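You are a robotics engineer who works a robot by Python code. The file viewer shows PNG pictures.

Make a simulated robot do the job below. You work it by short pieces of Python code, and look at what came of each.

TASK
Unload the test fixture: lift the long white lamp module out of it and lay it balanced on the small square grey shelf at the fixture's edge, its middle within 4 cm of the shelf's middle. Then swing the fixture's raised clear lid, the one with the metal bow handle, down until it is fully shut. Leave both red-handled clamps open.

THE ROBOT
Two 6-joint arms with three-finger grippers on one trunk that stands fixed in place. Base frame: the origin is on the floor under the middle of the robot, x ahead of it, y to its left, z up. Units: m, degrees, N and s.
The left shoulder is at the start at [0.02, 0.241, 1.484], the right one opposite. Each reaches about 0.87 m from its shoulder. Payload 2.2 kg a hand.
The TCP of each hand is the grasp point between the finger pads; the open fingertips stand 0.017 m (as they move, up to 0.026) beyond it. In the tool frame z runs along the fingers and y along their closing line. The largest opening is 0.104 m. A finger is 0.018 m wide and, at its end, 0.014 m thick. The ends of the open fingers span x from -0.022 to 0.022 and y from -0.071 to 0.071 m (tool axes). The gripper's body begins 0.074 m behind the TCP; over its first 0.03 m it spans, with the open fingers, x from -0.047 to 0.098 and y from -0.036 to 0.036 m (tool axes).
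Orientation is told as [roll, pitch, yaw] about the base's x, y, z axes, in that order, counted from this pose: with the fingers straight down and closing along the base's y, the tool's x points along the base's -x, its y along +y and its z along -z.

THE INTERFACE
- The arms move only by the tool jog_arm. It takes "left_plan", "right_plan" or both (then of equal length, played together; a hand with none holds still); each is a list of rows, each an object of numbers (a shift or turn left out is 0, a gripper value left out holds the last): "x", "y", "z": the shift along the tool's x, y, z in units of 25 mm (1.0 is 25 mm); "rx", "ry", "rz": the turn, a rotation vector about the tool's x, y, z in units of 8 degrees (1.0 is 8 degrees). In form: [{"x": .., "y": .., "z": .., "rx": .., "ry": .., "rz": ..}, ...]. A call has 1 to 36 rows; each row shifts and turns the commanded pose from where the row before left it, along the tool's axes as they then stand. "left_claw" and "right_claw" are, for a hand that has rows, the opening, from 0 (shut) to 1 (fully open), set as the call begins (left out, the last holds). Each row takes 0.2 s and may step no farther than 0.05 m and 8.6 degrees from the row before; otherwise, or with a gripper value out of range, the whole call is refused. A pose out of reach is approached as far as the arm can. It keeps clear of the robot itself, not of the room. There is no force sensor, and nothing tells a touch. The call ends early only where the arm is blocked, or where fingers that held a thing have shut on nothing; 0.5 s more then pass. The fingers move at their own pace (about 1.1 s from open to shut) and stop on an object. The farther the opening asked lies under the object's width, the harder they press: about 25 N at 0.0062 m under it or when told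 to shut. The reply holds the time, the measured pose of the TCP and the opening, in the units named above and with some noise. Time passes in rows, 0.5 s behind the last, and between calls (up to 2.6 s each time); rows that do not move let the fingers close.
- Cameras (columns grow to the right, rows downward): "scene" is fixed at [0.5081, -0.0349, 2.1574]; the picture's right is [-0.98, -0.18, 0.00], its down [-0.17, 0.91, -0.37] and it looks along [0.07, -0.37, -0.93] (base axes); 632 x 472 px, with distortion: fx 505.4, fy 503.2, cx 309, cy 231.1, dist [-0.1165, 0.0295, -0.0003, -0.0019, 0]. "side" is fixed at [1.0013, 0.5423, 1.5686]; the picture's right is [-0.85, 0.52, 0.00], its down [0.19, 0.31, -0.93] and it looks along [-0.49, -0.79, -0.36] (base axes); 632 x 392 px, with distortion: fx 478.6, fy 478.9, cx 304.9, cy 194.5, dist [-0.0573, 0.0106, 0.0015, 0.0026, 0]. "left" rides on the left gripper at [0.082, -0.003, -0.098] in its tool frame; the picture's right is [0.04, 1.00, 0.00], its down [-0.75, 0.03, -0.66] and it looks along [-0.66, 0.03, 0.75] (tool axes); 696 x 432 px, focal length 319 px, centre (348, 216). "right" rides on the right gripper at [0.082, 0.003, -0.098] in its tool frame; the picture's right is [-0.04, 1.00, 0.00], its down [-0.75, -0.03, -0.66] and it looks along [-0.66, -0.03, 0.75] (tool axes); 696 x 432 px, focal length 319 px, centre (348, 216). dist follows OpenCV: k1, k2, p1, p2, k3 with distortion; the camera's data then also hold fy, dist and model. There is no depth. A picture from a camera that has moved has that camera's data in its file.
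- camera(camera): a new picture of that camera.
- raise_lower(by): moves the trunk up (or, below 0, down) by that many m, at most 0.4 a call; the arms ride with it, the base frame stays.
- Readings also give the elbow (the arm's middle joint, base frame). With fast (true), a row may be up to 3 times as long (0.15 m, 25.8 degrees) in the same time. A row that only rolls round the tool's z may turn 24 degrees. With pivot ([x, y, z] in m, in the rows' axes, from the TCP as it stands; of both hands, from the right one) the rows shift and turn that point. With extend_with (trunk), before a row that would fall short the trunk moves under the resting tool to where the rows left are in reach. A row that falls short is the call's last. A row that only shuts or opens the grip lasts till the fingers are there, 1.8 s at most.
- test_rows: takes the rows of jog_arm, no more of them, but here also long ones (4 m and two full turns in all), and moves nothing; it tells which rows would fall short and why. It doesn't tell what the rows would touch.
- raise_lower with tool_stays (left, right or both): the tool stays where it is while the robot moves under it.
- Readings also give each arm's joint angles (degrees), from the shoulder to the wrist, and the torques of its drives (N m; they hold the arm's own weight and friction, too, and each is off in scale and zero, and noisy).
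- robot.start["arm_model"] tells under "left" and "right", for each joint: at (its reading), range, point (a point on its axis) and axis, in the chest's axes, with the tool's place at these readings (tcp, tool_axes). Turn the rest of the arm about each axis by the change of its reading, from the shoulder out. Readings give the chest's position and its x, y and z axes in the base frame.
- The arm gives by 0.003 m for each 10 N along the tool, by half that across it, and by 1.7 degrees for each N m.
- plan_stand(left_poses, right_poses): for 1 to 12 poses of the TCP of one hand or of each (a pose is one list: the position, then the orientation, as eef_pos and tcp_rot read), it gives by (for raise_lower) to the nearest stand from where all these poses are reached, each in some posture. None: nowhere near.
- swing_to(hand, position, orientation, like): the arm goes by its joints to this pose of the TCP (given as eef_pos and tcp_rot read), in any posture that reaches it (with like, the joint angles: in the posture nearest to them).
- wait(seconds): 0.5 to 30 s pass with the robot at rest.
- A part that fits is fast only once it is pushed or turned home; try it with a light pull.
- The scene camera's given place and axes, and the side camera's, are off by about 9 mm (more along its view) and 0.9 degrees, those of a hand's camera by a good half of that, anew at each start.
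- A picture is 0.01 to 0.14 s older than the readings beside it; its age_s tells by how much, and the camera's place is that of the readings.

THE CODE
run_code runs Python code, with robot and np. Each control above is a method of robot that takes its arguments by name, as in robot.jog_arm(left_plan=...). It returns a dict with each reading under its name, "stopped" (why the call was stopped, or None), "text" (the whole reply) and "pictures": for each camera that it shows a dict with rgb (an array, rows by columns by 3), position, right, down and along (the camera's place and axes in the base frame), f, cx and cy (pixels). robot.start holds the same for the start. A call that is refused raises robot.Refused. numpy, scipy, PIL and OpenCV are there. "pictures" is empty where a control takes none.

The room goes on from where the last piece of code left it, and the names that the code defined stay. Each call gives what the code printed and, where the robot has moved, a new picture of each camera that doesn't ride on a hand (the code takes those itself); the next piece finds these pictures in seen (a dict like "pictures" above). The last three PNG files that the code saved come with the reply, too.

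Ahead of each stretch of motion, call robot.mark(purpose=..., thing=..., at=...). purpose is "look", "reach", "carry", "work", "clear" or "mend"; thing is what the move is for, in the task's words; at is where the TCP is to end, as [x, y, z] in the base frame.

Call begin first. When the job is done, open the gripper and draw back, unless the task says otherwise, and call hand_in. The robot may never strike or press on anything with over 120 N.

Request:
begin()

```text
The code runs in /workdir/runs/start0.
t: 0.0
left_eef_pos: [0.6151, 0.24, 1.1991]
left_tcp_rot: [0.1, 0.0, 0.0]
left_grip_width: 0.1041
left_joint angles: [53.6, 0.0, 0.0, 61.7, 0.0, -115.2, 0.0]
left_joint torques: [23.6, 0.18, -0.26, 7.53, -0.06, -0.06, -0.18]
left_elbow: [0.3132, 0.2385, 1.3066]
right_eef_pos: [0.3575, -0.3779, 1.4781]
right_tcp_rot: [0.2, 0.0, 0.0]
right_grip_width: 0.1039
right_joint angles: [-0.4, 146.7, 0.0, 112.4, 144.6, -70.9, 12.7]
right_joint torques: [9.7, 8.09, -0.5, -6.26, 0.02, -0.01, -0.03]
right_elbow: [0.0533, -0.4312, 1.7724]
trunk travel left (down, up): [-0.676, 0.065]
chest position: [-0.0008, -0.001, 1.4847]
chest axes: [[1.0, -0.0002, -0.0014], [0.0002, 1.0, 0.0001], [0.0014, -0.0001, 1.0]]
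at 0 s; pictures: scene, side
```

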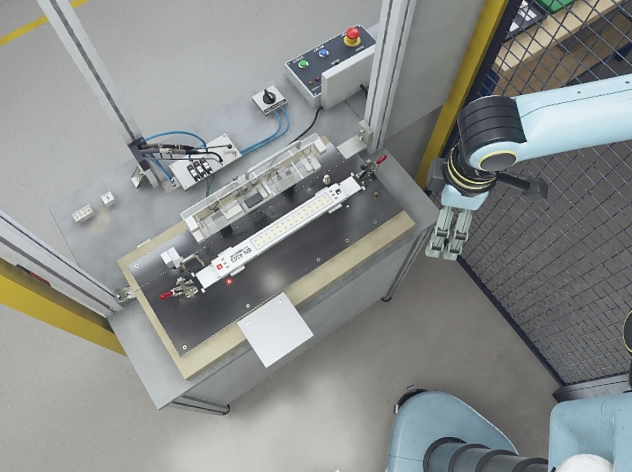

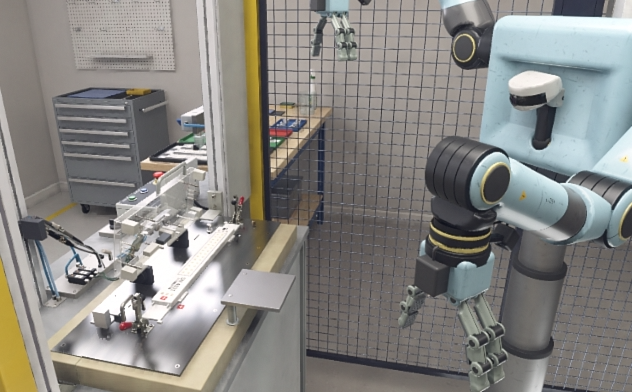

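```python
from PIL import Image
import cv2, json
S=robot.start
print(S.keys())
for k,v in S.items():
    if k not in('pictures','text'): print(k,v)
P=S['pictures']
for c in P:
    print(c,{k:v for k,v in P[c].items() if k!='rgb'})
def crop(p,box,sc,name):
    im=Image.fromarray(np.asarray(p['rgb']).astype(np.uint8)).crop(box)
    im=im.resize((int(im.width*sc),int(im.height*sc)),Image.BICUBIC); im.save(name)
crop(P['scene'],(100,100,440,390),4,'a.png')
crop(P['side'],(20,130,330,392),4,'b.png')
```

```text
dict_keys(['stopped', 'text', 't', 'left_eef_pos', 'left_tcp_rot', 'left_grip_width', 'left_joint angles', 'left_joint torques', 'left_elbow', 'right_eef_pos', 'right_tcp_rot', 'right_grip_width', 'right_joint angles', 'right_joint torques', 'right_elbow', 'trunk travel left (down, up)', 'chest position', 'chest axes', 'pictures', 'arm_model'])
stopped None
t 0.0
left_eef_pos [0.6151, 0.24, 1.1991]
left_tcp_rot [0.1, 0.0, 0.0]
left_grip_width 0.1041
left_joint angles [53.6, 0.0, 0.0, 61.7, 0.0, -115.2, 0.0]
left_joint torques [23.6, 0.18, -0.26, 7.53, -0.06, -0.06, -0.18]
left_elbow [0.3132, 0.2385, 1.3066]
right_eef_pos [0.3575, -0.3779, 1.4781]
right_tcp_rot [0.2, 0.0, 0.0]
right_grip_width 0.1039
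right_joint angles [-0.4, 146.7, 0.0, 112.4, 144.6, -70.9, 12.7]
right_joint torques [9.7, 8.09, -0.5, -6.26, 0.02, -0.01, -0.03]
right_elbow [0.0533, -0.4312, 1.7724]
trunk travel left (down, up) [-0.676, 0.065]
chest position [-0.0008, -0.001, 1.4847]
chest axes [[1.0, -0.0002, -0.0014], [0.0002, 1.0, 0.0001], [0.0014, -0.0001, 1.0]]
arm_model {'left': {'at': [53.61, 0.0, 0.0, 61.66, 0.0, -115.17, 0.0], 'range': [[-66.0, 170.0], [-23.0, 147.0], [0.0, 0.0], [2.0, 144.0], [-164.0, 164.0], [-115.0, 115.0], [-172.0, 172.0]], 'point': [[0.0194, 0.1703, 0.0002], [0.0194, 0.2413, 0.0002], [0.1023, 0.2413, -0.0608], [0.3138, 0.2413, -0.1788], [0.4185, 0.2413, -0.163], [0.6132, 0.2413, -0.071], [0.6134, 0.2413, -0.126]], 'axis': [[0.0, -1.0, 0.0001], [0.593, 0.0001, 0.8052], [0.0, 0.0, 0.0], [0.0, -1.0, 0.0], [-0.9042, -0.0001, -0.4272], [0.0, -1.0, 0.0001], [-0.0021, 0.0001, 1.0]], 'slides': [False, False, False, False, False, False, False], 'tcp': [0.6137, 0.2413, -0.2831], 'tool_axes': [[-1.0, -0.0001, -0.0021], [-0.0001, 1.0, -0.0001], [0.0021, -0.0001, -1.0]]}, 'right': {'at': [-0.39, 146.68, 0.0, 112.37, 144.62, -70.9, 12.75], 'range': [[-66.0, 170.0], [-23.0, 147.0], [0.0, 0.0], [2.0, 144.0], [-164.0, 164.0], [-115.0, 115.0], [-172.0, 172.0]], 'point': [[0.0194, -0.1701, 0.0003], [0.0194, -0.2411, 0.0003], [0.02, -0.2976, 0.0863], [0.0517, -0.4296, 0.2869], [0.157, -0.4239, 0.2774], [0.3557, -0.3788, 0.2076], [0.3559, -0.3787, 0.1526]], 'axis': [[0.0, -1.0, 0.0001], [-1.0, 0.0, 0.0064], [0.0, 0.0, 0.0], [0.0035, 0.8356, 0.5493], [0.9227, 0.2091, -0.324], [0.2204, -0.9754, -0.0019], [0.0029, 0.0026, -1.0]], 'slides': [False, False, False, False, False, False, False], 'tcp': [0.3563, -0.3783, -0.0045], 'tool_axes': [[-1.0, 0.0003, -0.0029], [0.0003, 1.0, 0.0026], [0.0029,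 0.0026, -1.0]]}}
scene {'position': array([ 0.5081, -0.0349,  2.1574]), 'right': array([-0.9832, -0.1828,  0.    ]), 'down': array([-0.1695,  0.9121, -0.3733]), 'along': array([ 0.0682, -0.367 , -0.9277]), 'f': 505.4, 'cx': 309.0, 'cy': 231.1, 'fy': 503.2, 'dist': array([-0.1165,  0.0295, -0.0003, -0.0019,  0.    ]), 'model': 'radial', 'age_s': 0.114}
right {'position': array([ 0.2753, -0.3759,  1.5769]), 'right': array([0.0403, 0.9992, 0.0027]), 'down': array([ 0.7536, -0.0321,  0.6566]), 'along': array([ 0.6561, -0.0244, -0.7542]), 'f': 319.3, 'cx': 348.0, 'cy': 216.0, 'age_s': 0.022}
left {'position': array([0.5326, 0.2387, 1.2991]), 'right': array([-3.990e-02,  9.992e-01,  6.000e-04]), 'down': array([0.7536, 0.0297, 0.6567]), 'along': array([ 0.6562,  0.0267, -0.7542]), 'f': 319.3, 'cx': 348.0, 'cy': 216.0, 'age_s': 0.051}
side {'position': array([1.0013, 0.5423, 1.5686]), 'right': array([-0.8513,  0.5247,  0.    ]), 'down': array([ 0.1898,  0.308 , -0.9322]), 'along': array([-0.4891, -0.7936, -0.3618]), 'f': 478.6, 'cx': 304.9, 'cy': 194.5, 'fy': 478.9, 'dist': array([-0.0573,  0.0106,  0.0015,  0.0026,  0.    ]), 'model': 'radial', 'age_s': 0.059}
at 0 s; pictures: a.png, b.png
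```

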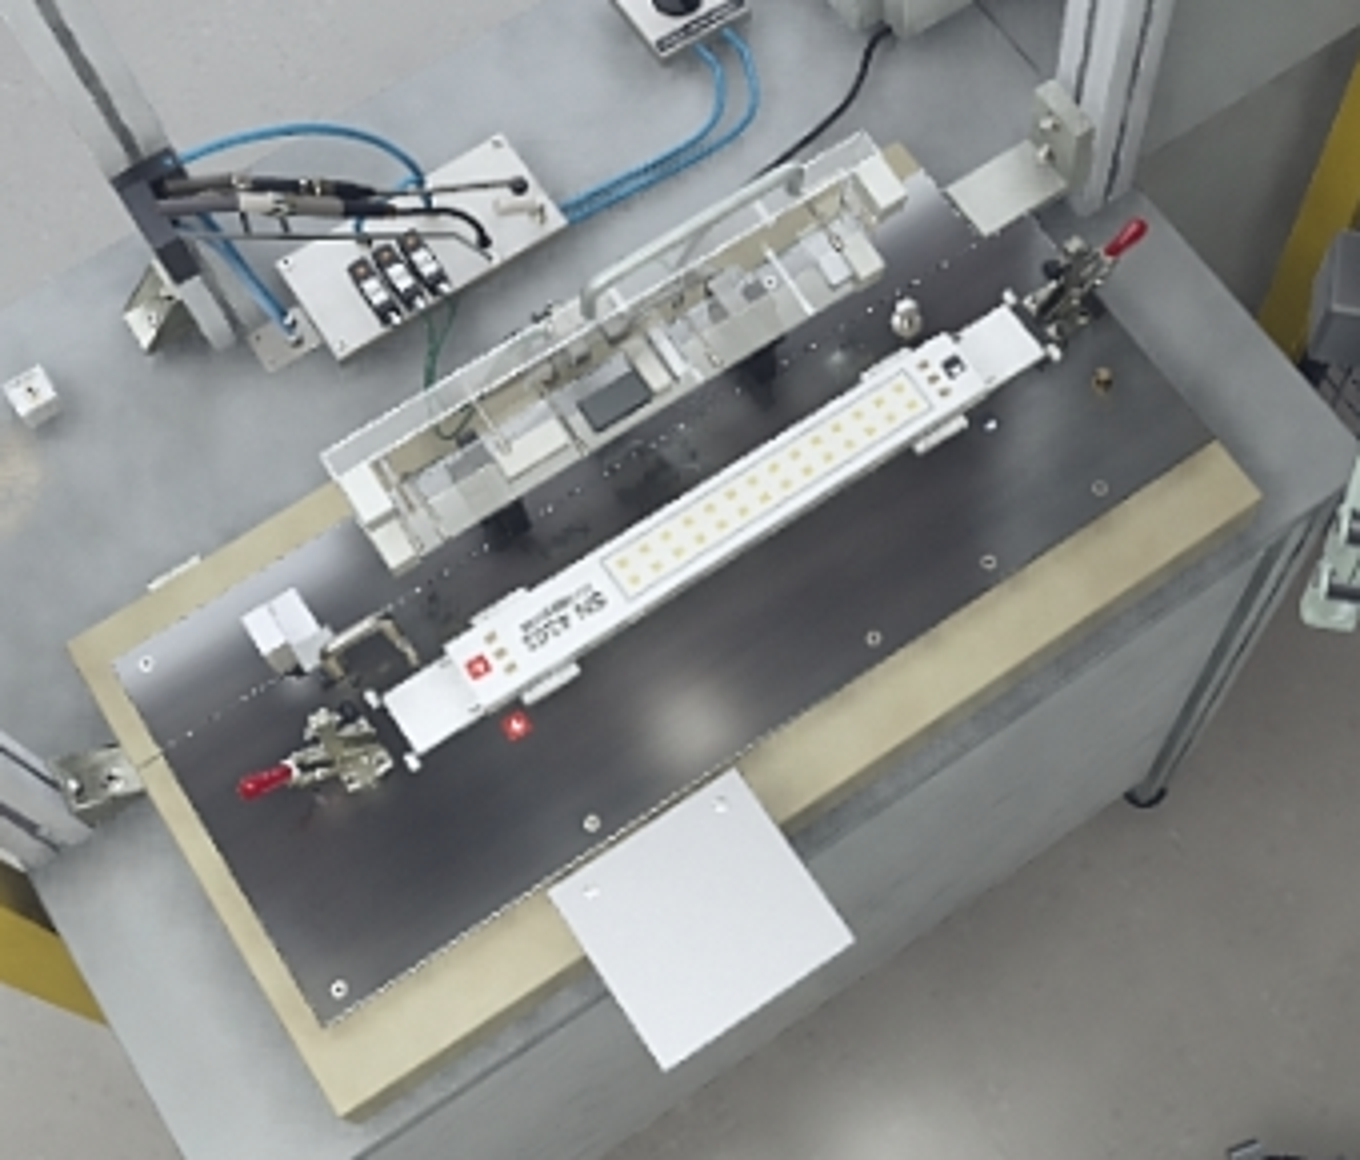

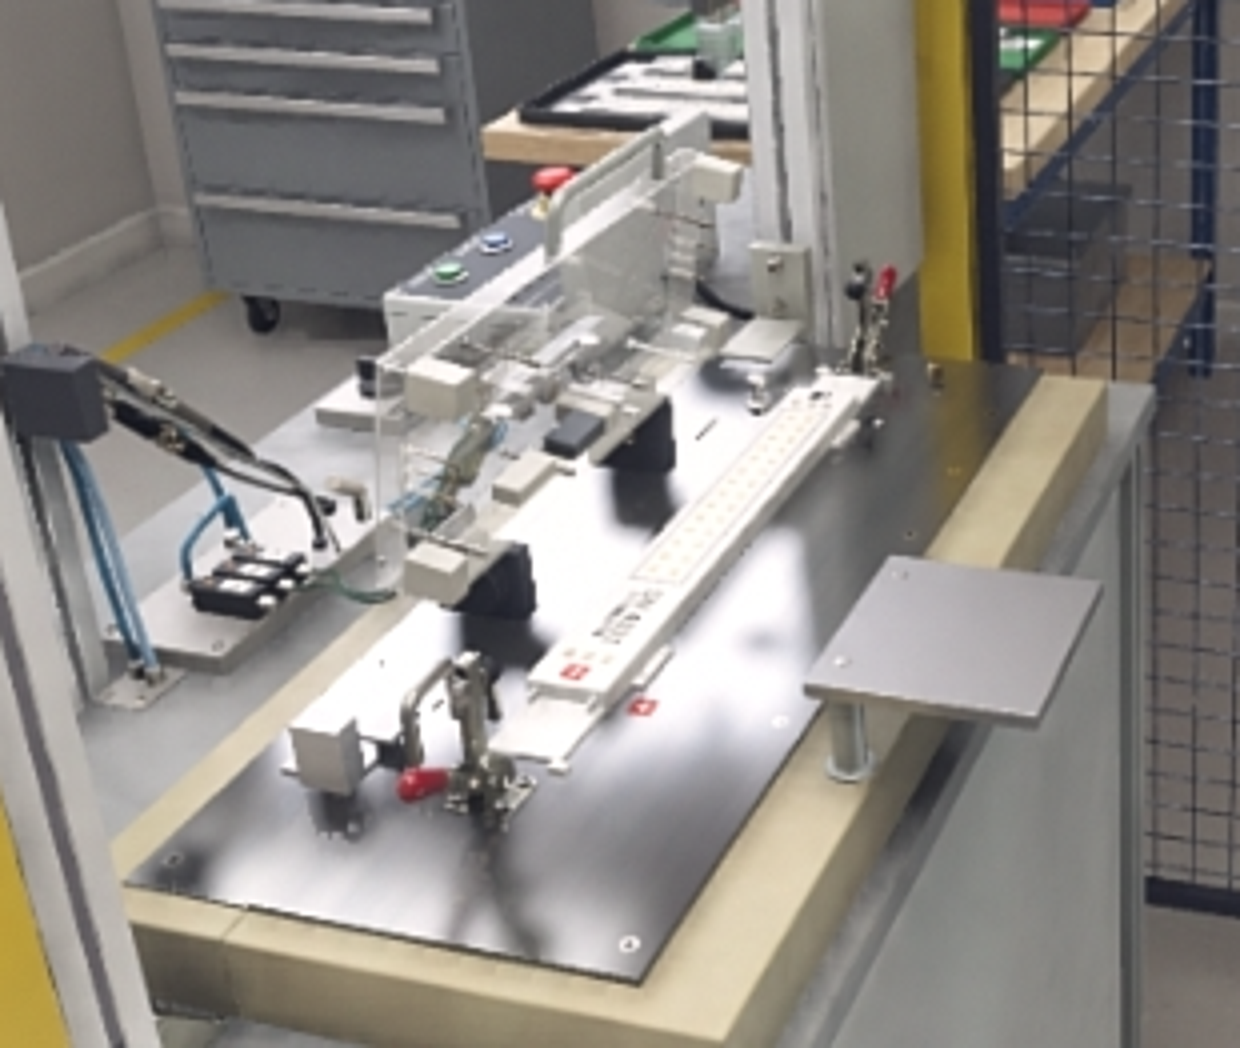

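```python
crop(P['right'],(0,0,696,432),2,'a.png')
crop(P['left'],(0,0,696,432),2,'b.png')
def ray(p,u,v):
    f=p['f'];fy=p.get('fy',f)
    if 'dist' in p:
        K=np.array([[f,0,p['cx']],[0,fy,p['cy']],[0,0,1.]])
        x,y=cv2.undistortPoints(np.array([[[u,v]]],float),K,np.array(p['dist'],float))[0,0]
    else: x,y=(u-p['cx'])/f,(v-p['cy'])/fy
    d=x*np.array(p['right'])+y*np.array(p['down'])+np.array(p['along'])
    return np.array(p['position'],float),d/np.linalg.norm(d)
def proj(p,X):
    X=np.atleast_2d(X)-p['position']
    x=X@p['right']/(X@p['along']);y=X@p['down']/(X@p['along'])
    if 'dist' in p:
        k1,k2,p1,p2,k3=p['dist'];r=x*x+y*y;s=1+k1*r+k2*r*r+k3*r**3
        x,y=x*s+2*p1*x*y+p2*(r+2*x*x),y*s+p1*(r+2*y*y)+2*p2*x*y
    return np.stack([x*p['f']+p['cx'],y*p.get('fy',p['f'])+p['cy']],1)
def tri(*obs):
    A=np.zeros((3,3));b=np.zeros(3);rs=[]
    for p,u,v in obs:
        o,d=ray(p,u,v);M=np.eye(3)-np.outer(d,d);A+=M;b+=M@o;rs.append((o,M))
    X=np.linalg.solve(A,b)
    return X.round(4),[round(float(np.linalg.norm(M@(X-o))),4) for o,M in rs]
def onz(p,u,v,z):
    o,d=ray(p,u,v);return (o+d*(z-o[2])/d[2]).round(4)
sc=lambda x,y:(P['scene'],100+x/4-.5,100+y/4-.5)
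sd=lambda x,y:(P['side'],20+x/4-.5,130+y/4-.5)
for n,a,b in [('shelf1',(551,889),(805,685)),('shelf2',(734,767),(890,557)),('shelf3',(854,939),(1103,581)),('shelf4',(666,1070),(1038,716)),
 ('red+mod',(479,667),(574,672)),('red+plate',(515,724),(643,708)),('screw',(339,989),(629,944)),('screw',(146,663),(173,859)),('blk',(953,367),(820,398)),('platecorner',(326,1026),(640,982)),('clampA',(243,789),(403,787)),('clampB',(1141,226),(889,270)),('lidc1',(323,454),(378,362)),('lidc2',(863,130),(695,115))]:
    print(n,*tri(sc(*a),sd(*b)))
```

```text
shelf1 [ 0.7145 -0.2373  1.0233] [0.0043, 0.0043]
shelf2 [ 0.6265 -0.3261  1.0264] [0.0044, 0.0044]
shelf3 [ 0.5397 -0.24    1.0281] [0.0037, 0.0037]
shelf4 [ 0.6287 -0.1503  1.0256] [0.0044, 0.0044]
red+mod [ 0.7974 -0.37    0.9839] [0.0048, 0.0048]
red+plate [ 0.7699 -0.3428  0.9672] [0.0041, 0.0041]
screw [ 0.8343 -0.1651  0.9668] [0.0047, 0.0047]
screw [ 1.0089 -0.3376  0.9662] [0.0043, 0.0043]
blk [ 0.5456 -0.6254  0.9836] [0.0047, 0.0047]
platecorner [ 0.837  -0.1428  0.9633] [0.0045, 0.0045]
clampA [ 0.9068 -0.2609  1.0192] [0.0047, 0.0047]
clampB [ 0.4416 -0.7284  1.0254] [0.0054, 0.0054]
lidc1 [ 0.8662 -0.4198  1.1658] [0.004, 0.004]
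lidc2 [ 0.6114 -0.6551  1.1969] [0.003, 0.003]
at 0 s; pictures: a.png, b.png
```

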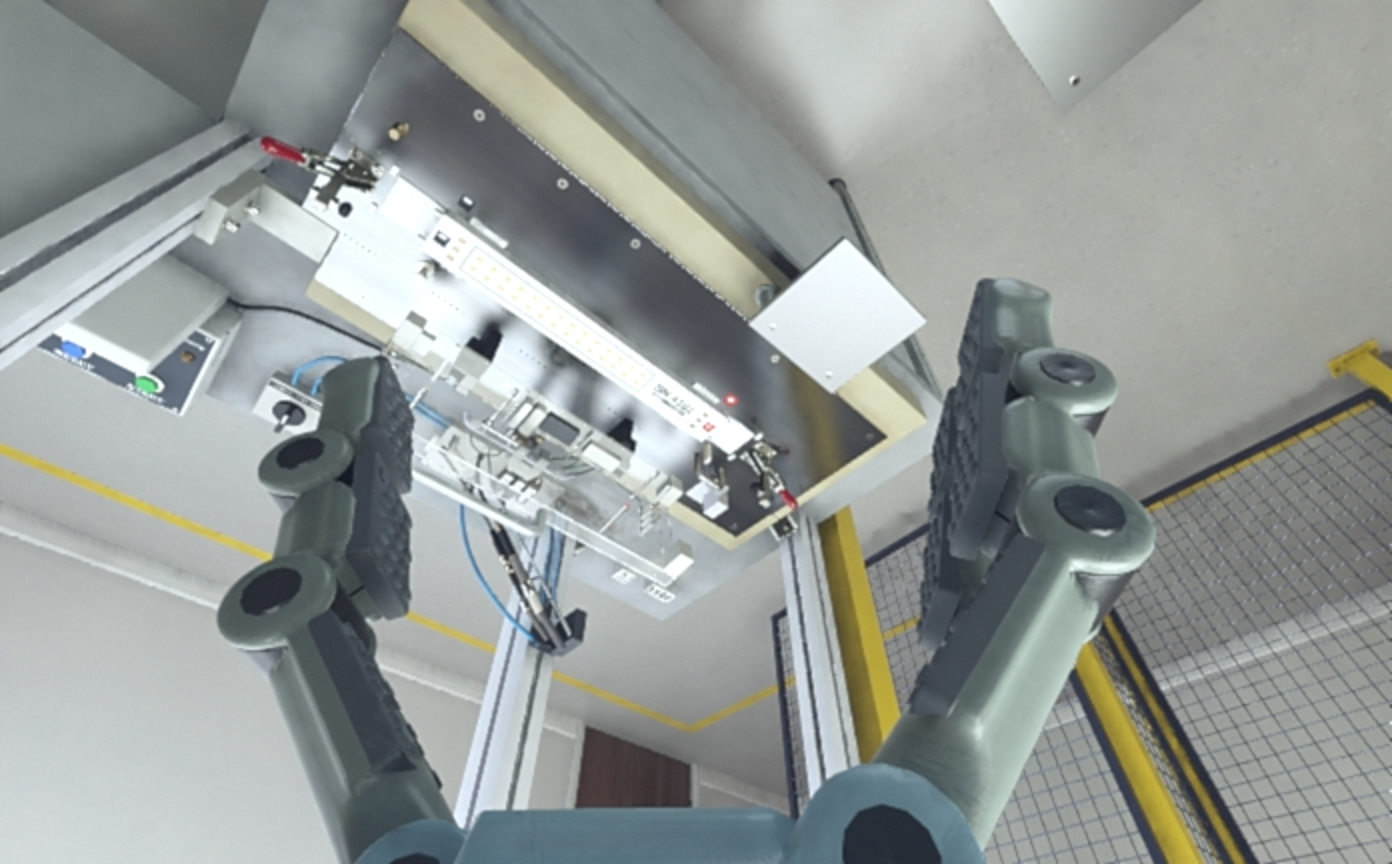

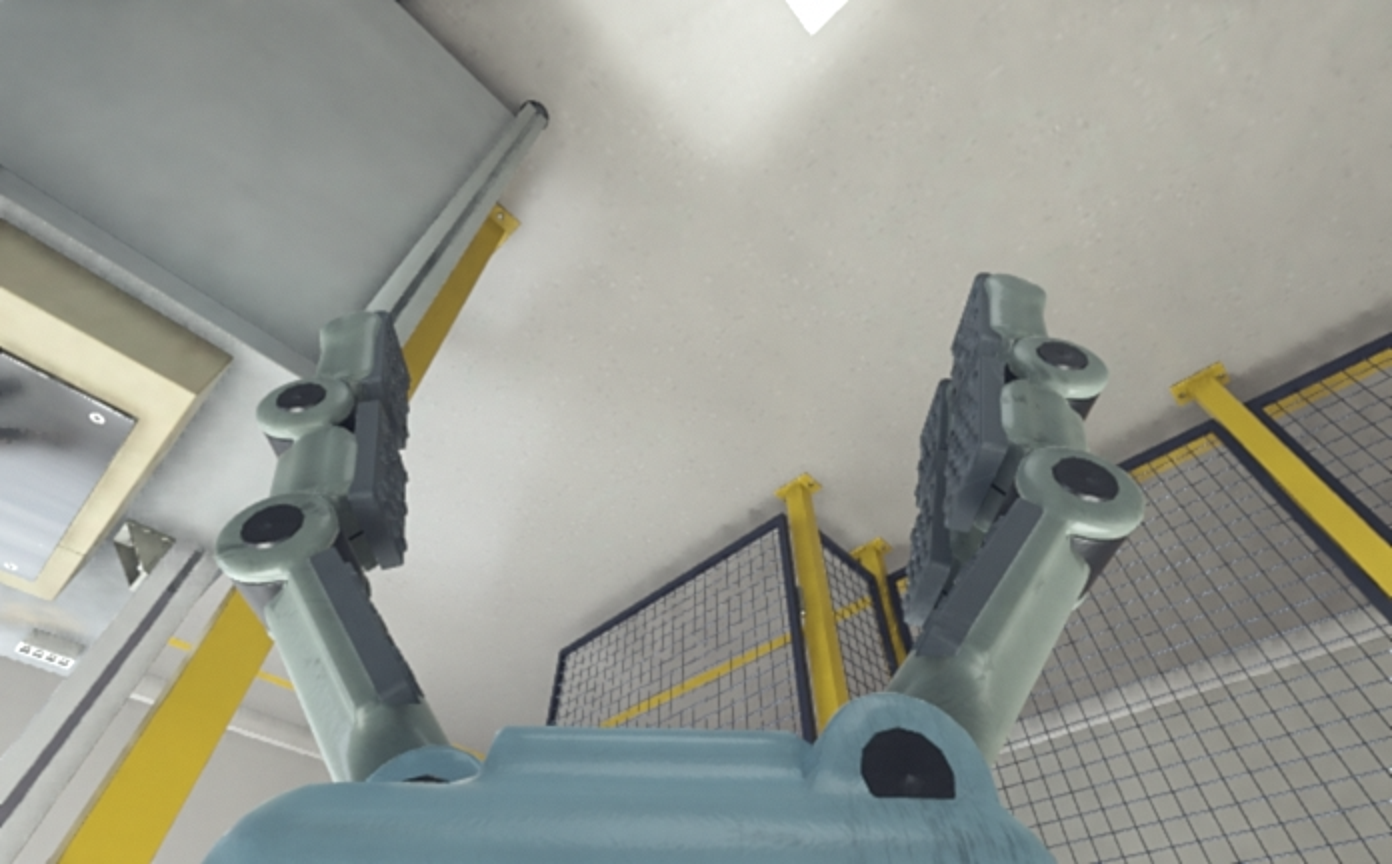

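```python
def shot(c,n=4):
    ps=[robot.camera(camera=c)['pictures'][c] for _ in range(n)]
    p=dict(ps[-1]);p['rgb']=np.mean([q['rgb'].astype(float) for q in ps],0).round().astype(np.uint8)
    for k in('position','right','down','along'):p[k]=np.mean([q[k] for q in ps],0)
    return p
A0=shot('scene',6);B0=shot('side',6);R0=shot('right',6)
crop(A0,(170,120,340,260),8,'a.png')
crop(B0,(90,145,260,325),7,'b.png')
crop(R0,(170,70,420,310),5.5,'c.png')
```

```text
at 0 s; pictures: a.png, b.png, c.png
```

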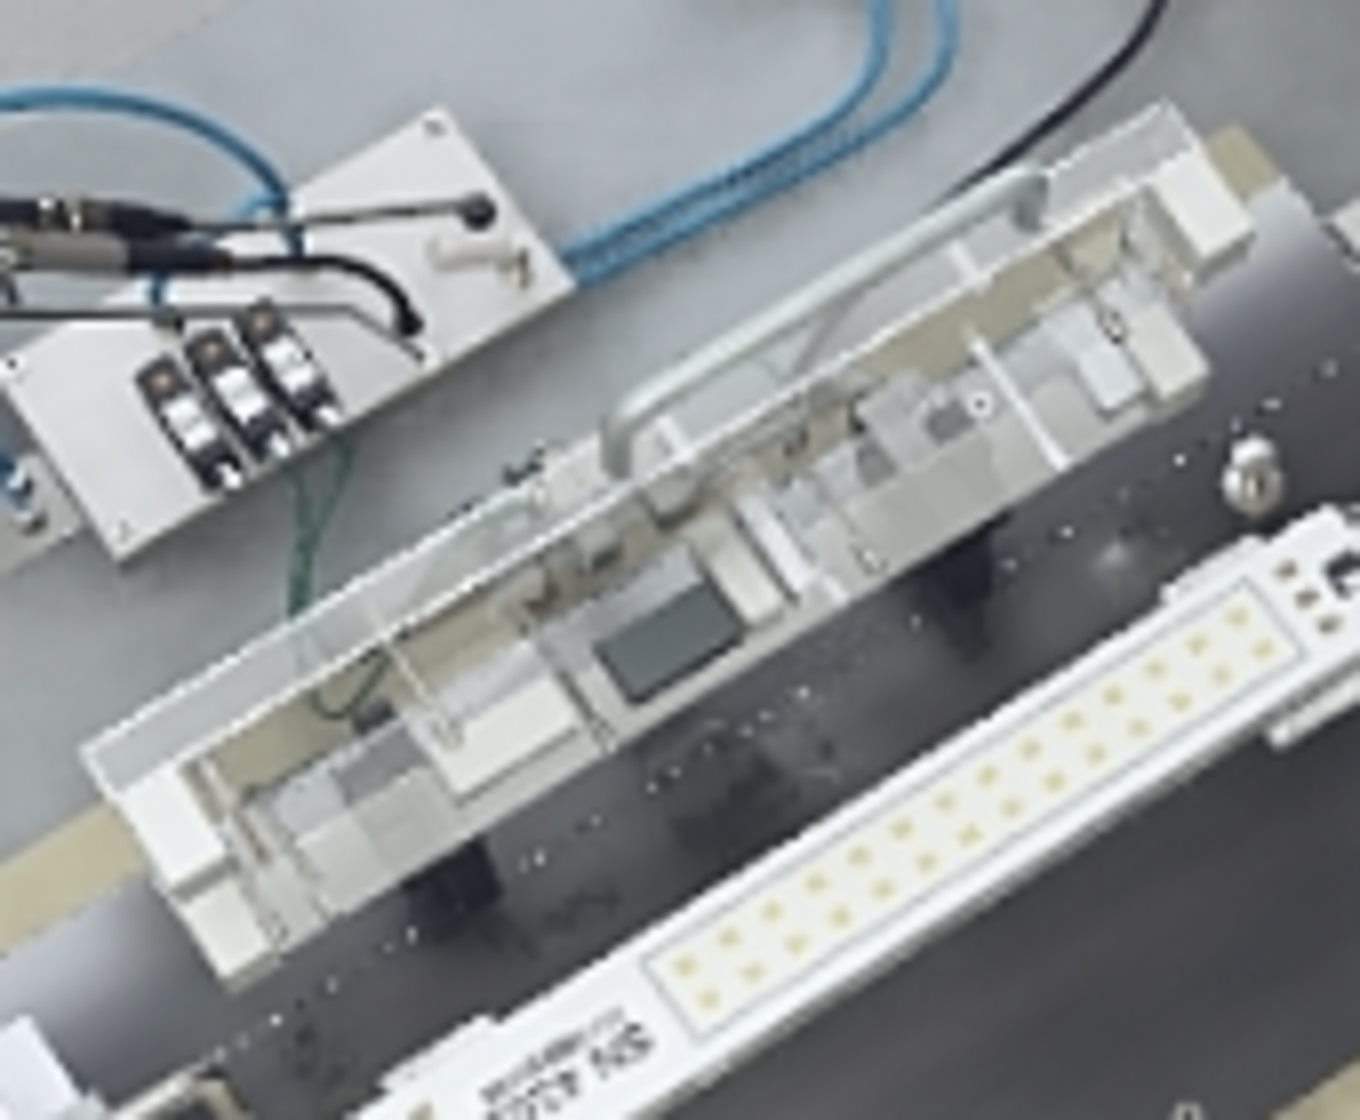

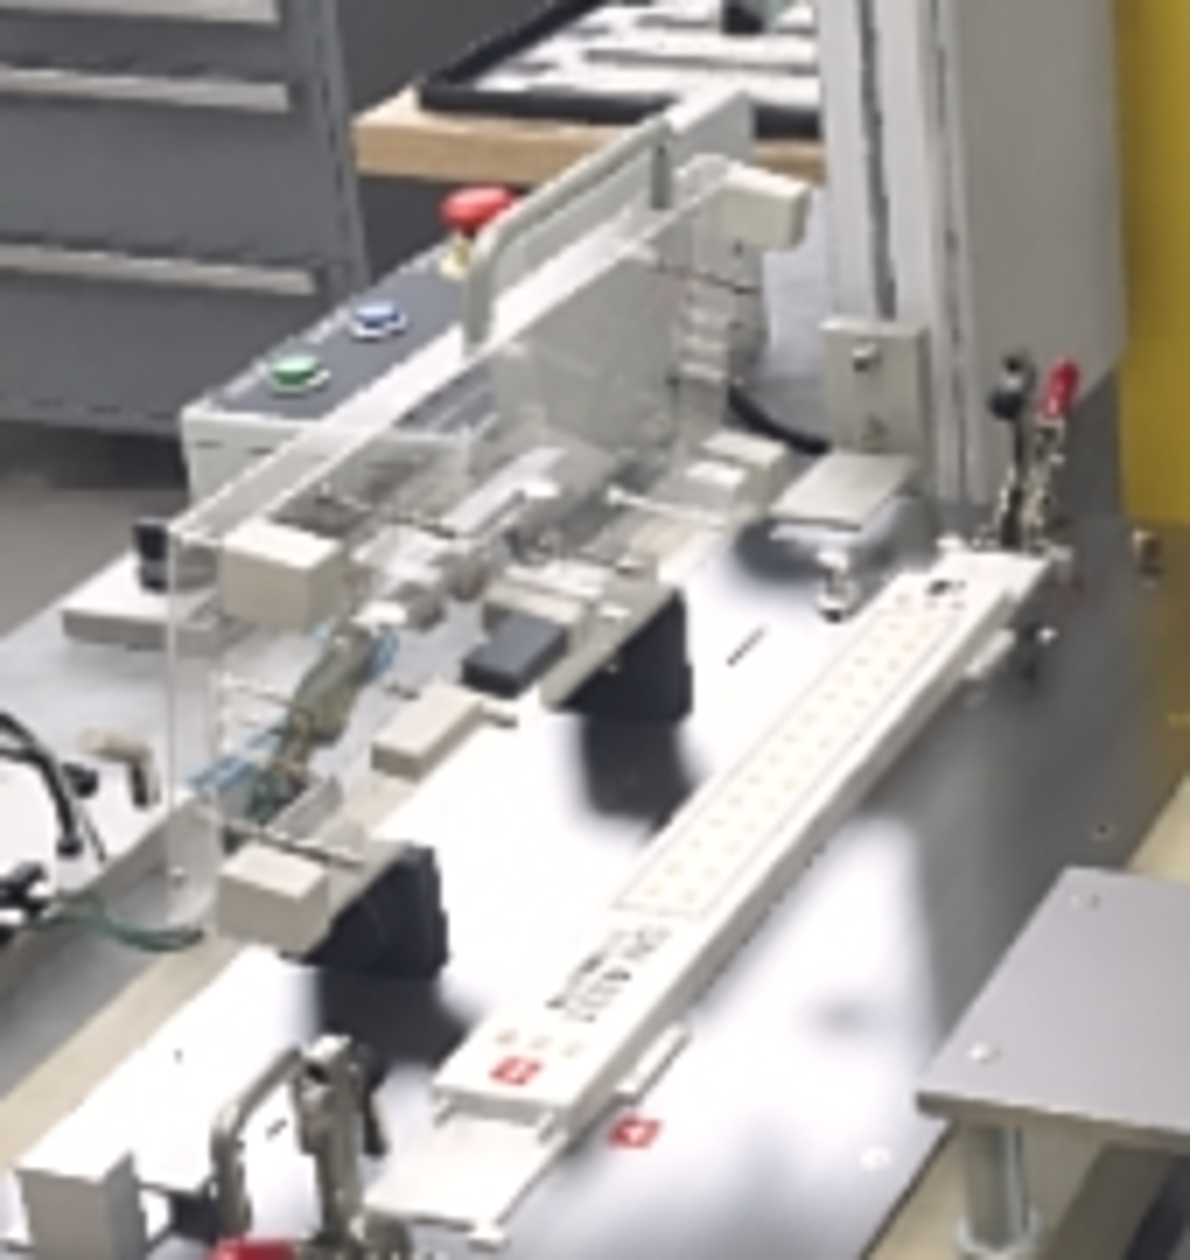

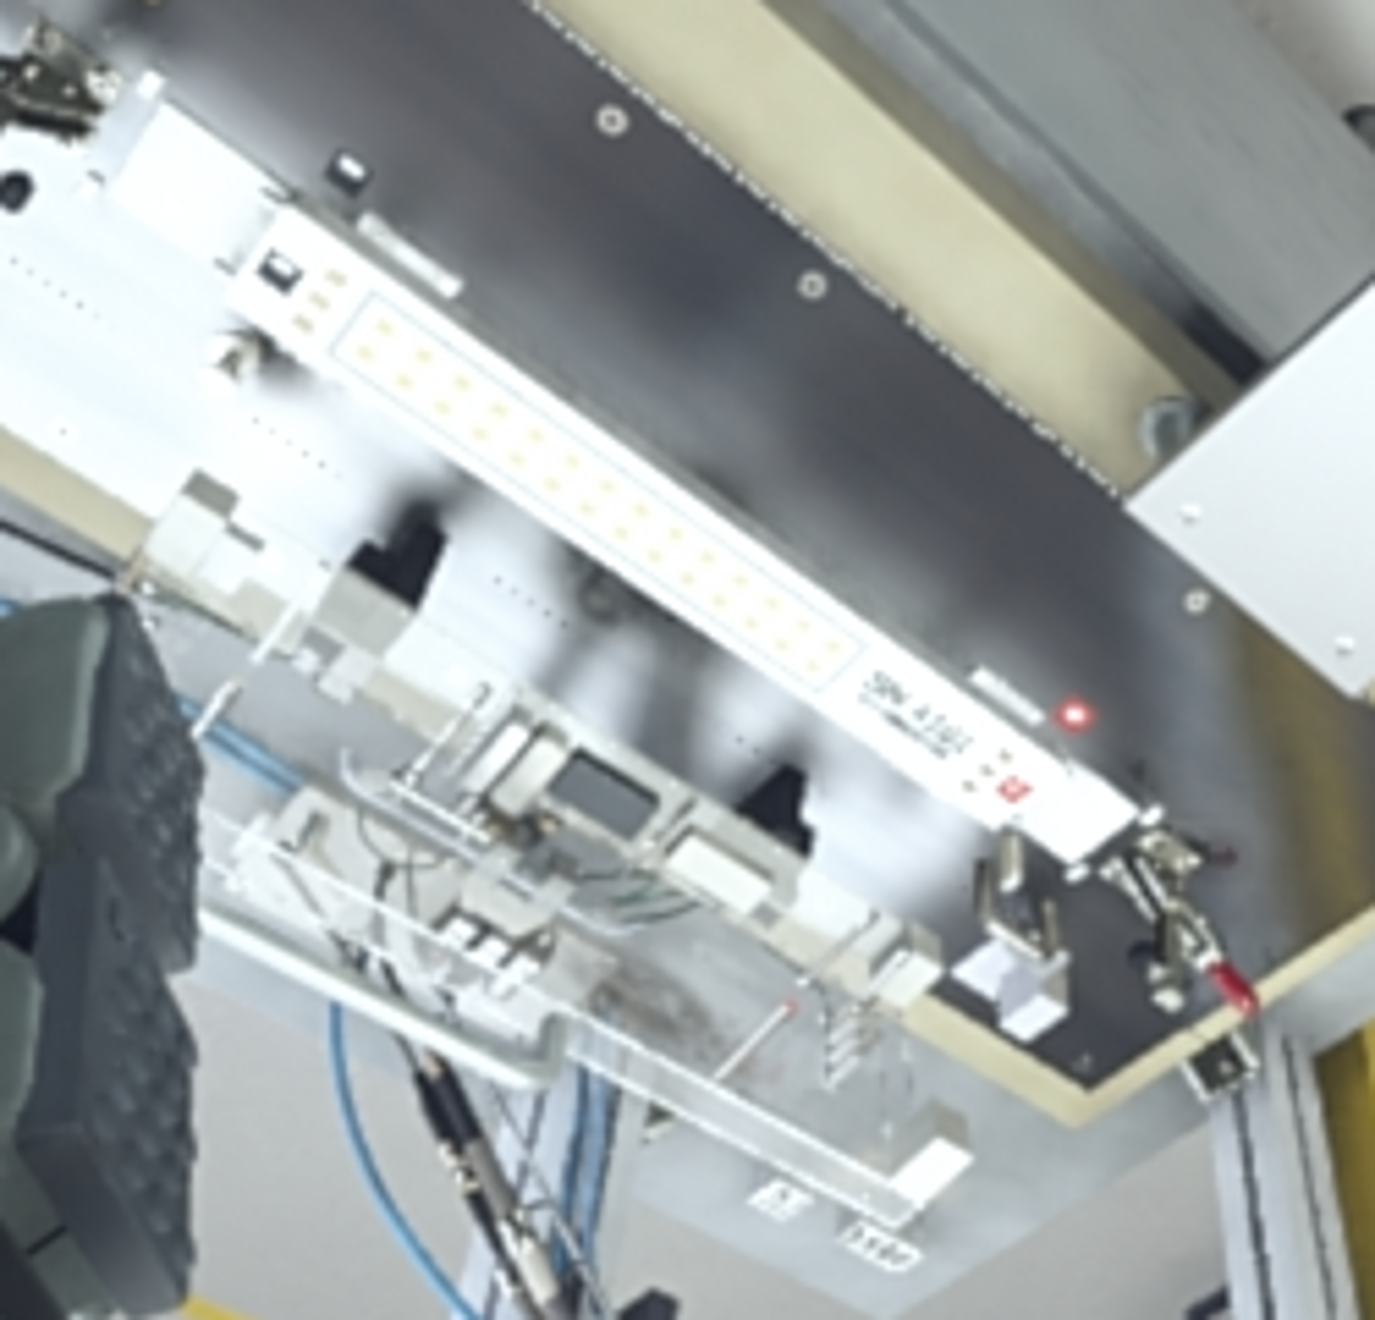

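```python
crop(A0,(145,235,325,375),7,'a.png')
crop(A0,(290,140,420,275),9,'b.png')
crop(R0,(310,100,480,290),7,'c.png')
```

```text
at 0 s; pictures: a.png, b.png, c.png
```

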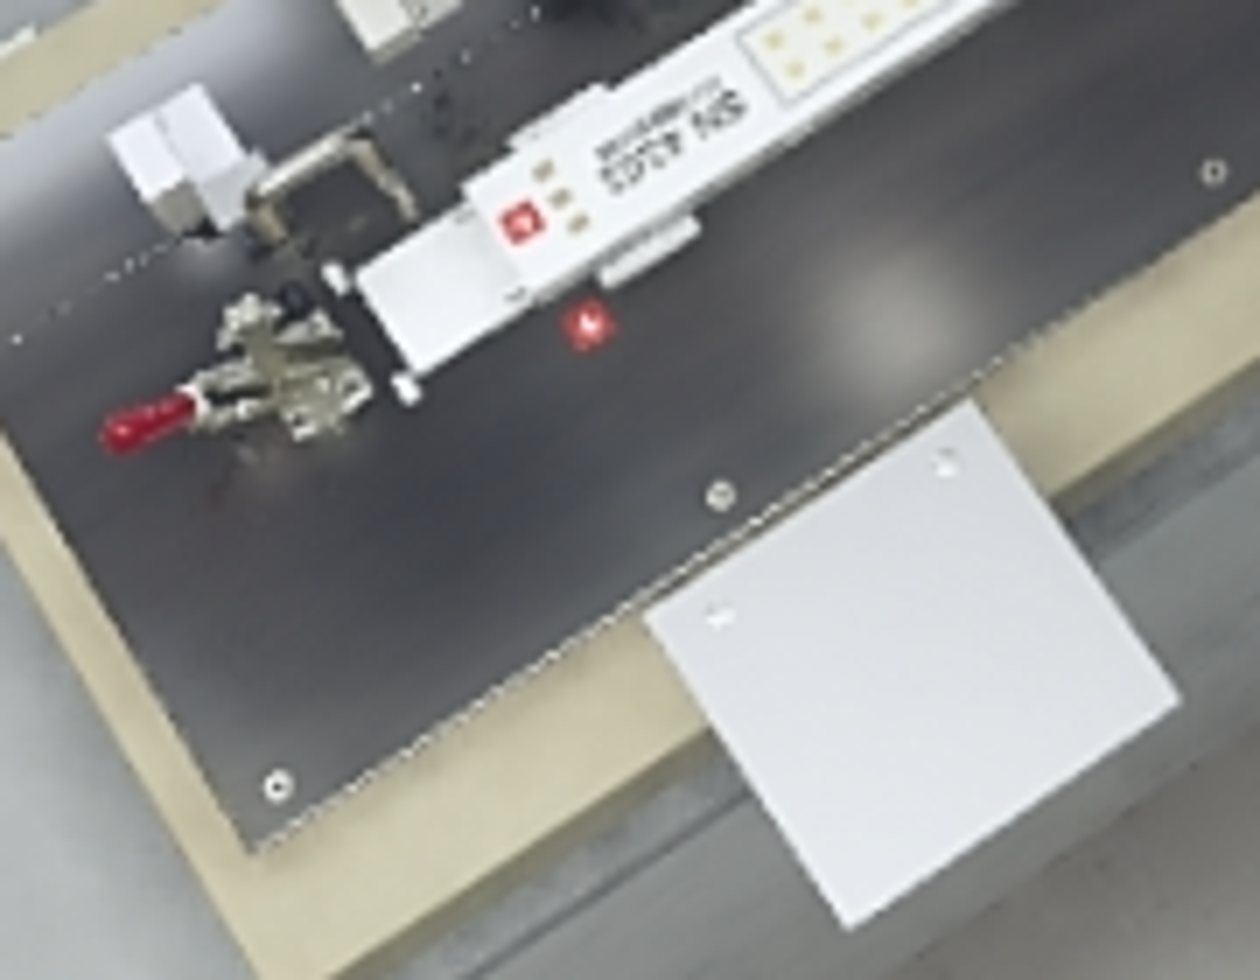

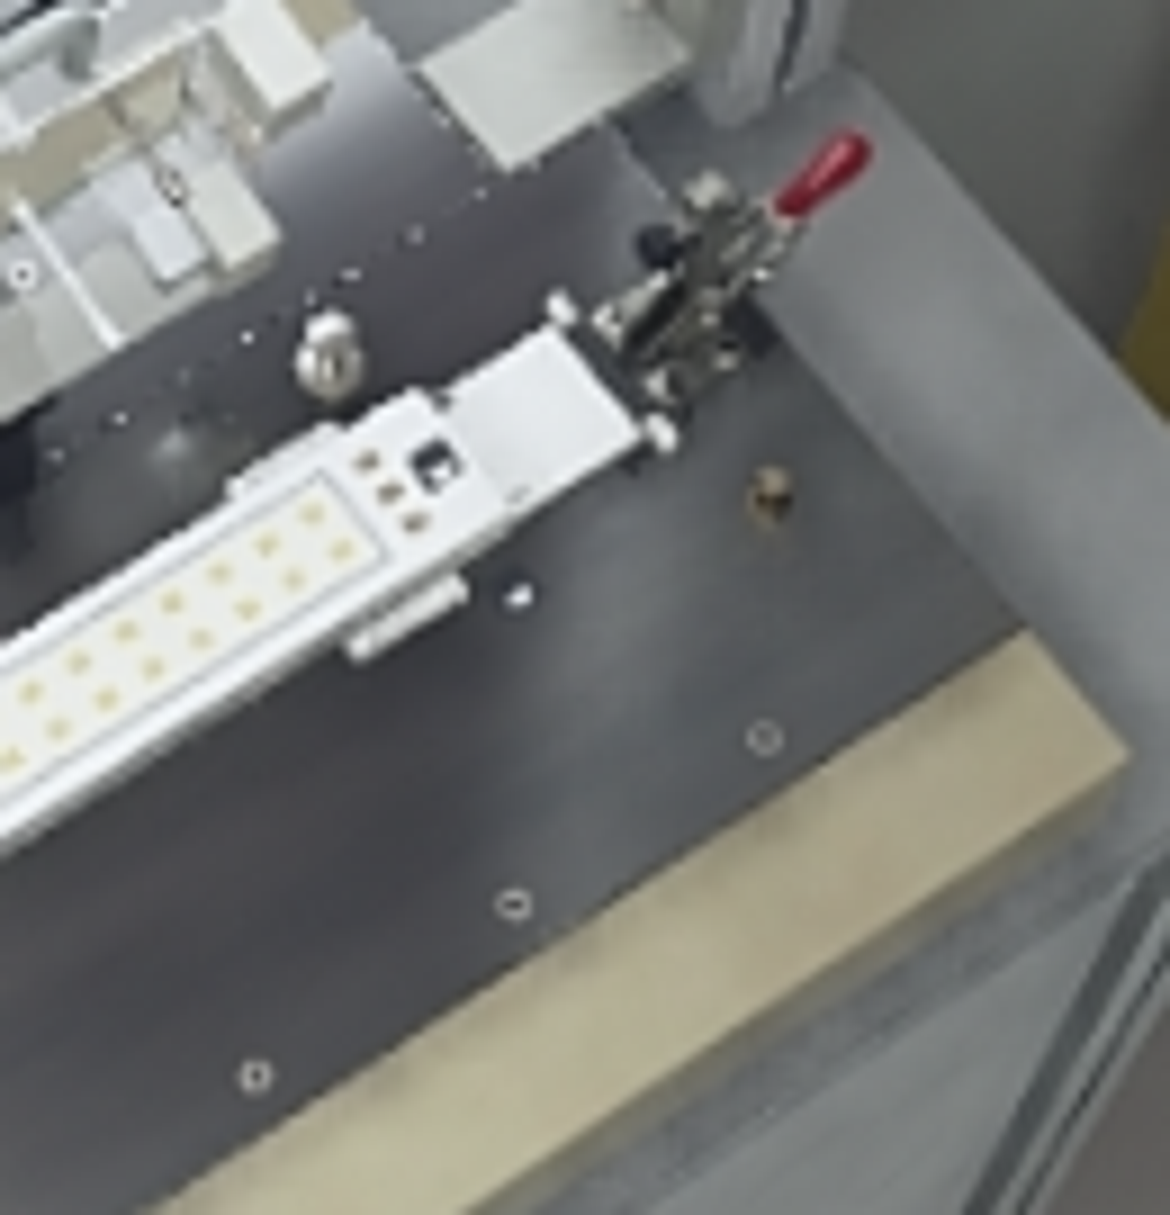

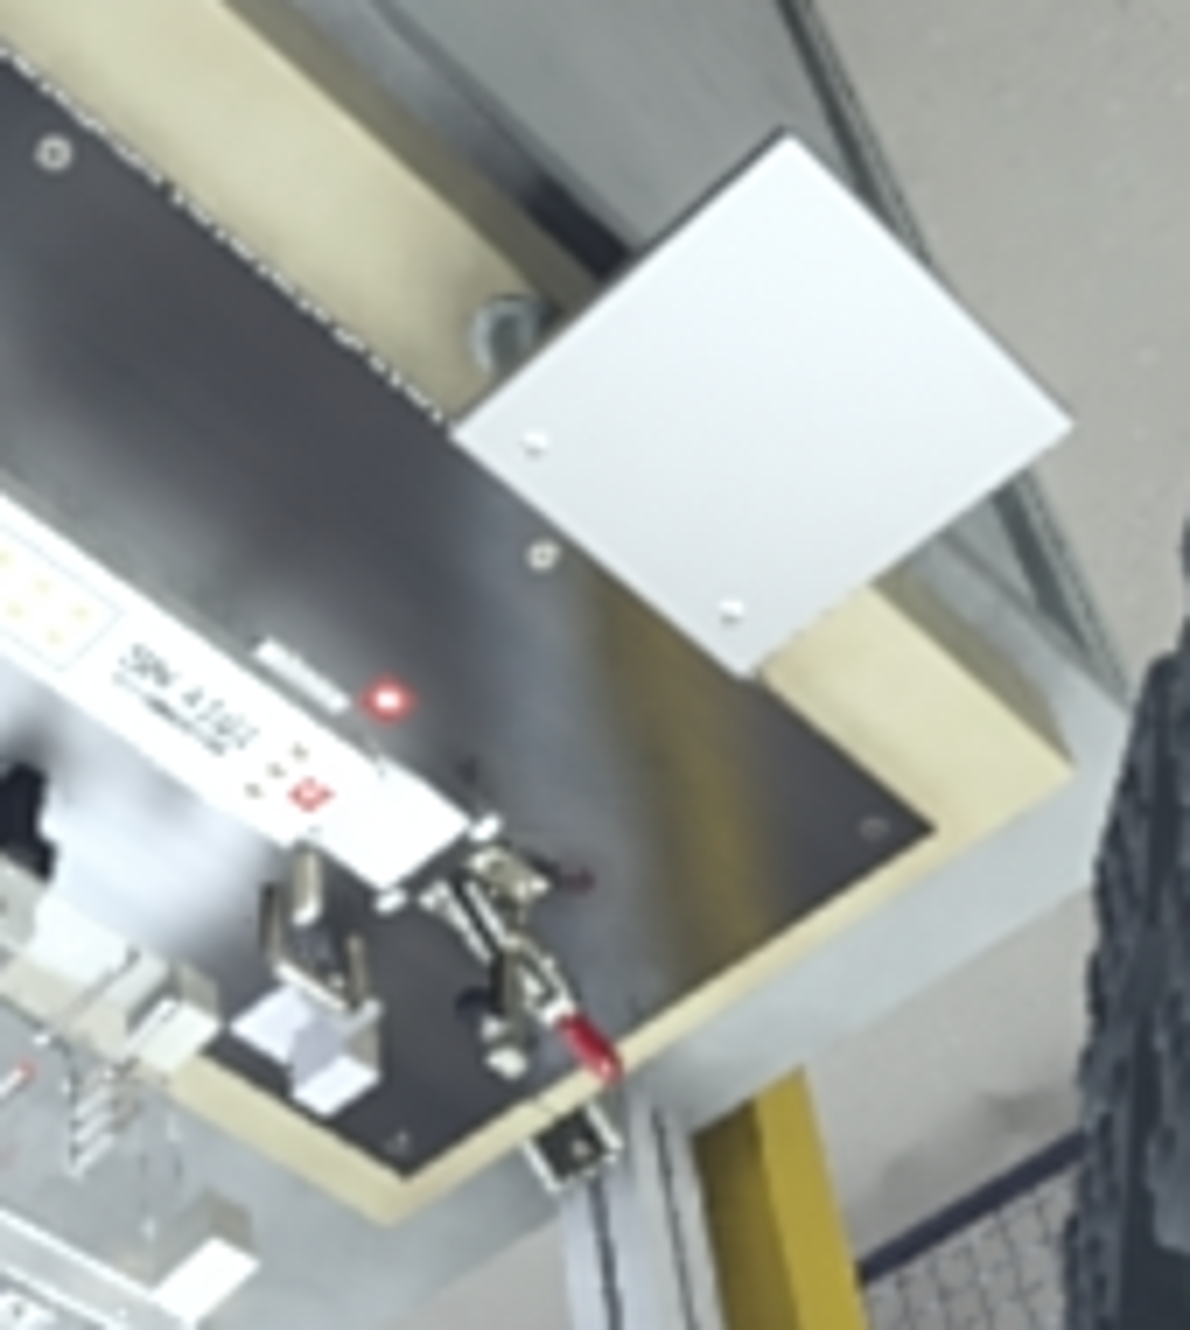

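```python
crop(B0,(130,255,305,385),8,'a.png')
crop(B0,(170,190,310,290),9,'b.png')
crop(R0,(120,0,330,160),6,'c.png')
```

```text
at 0 s; pictures: a.png, b.png, c.png
```

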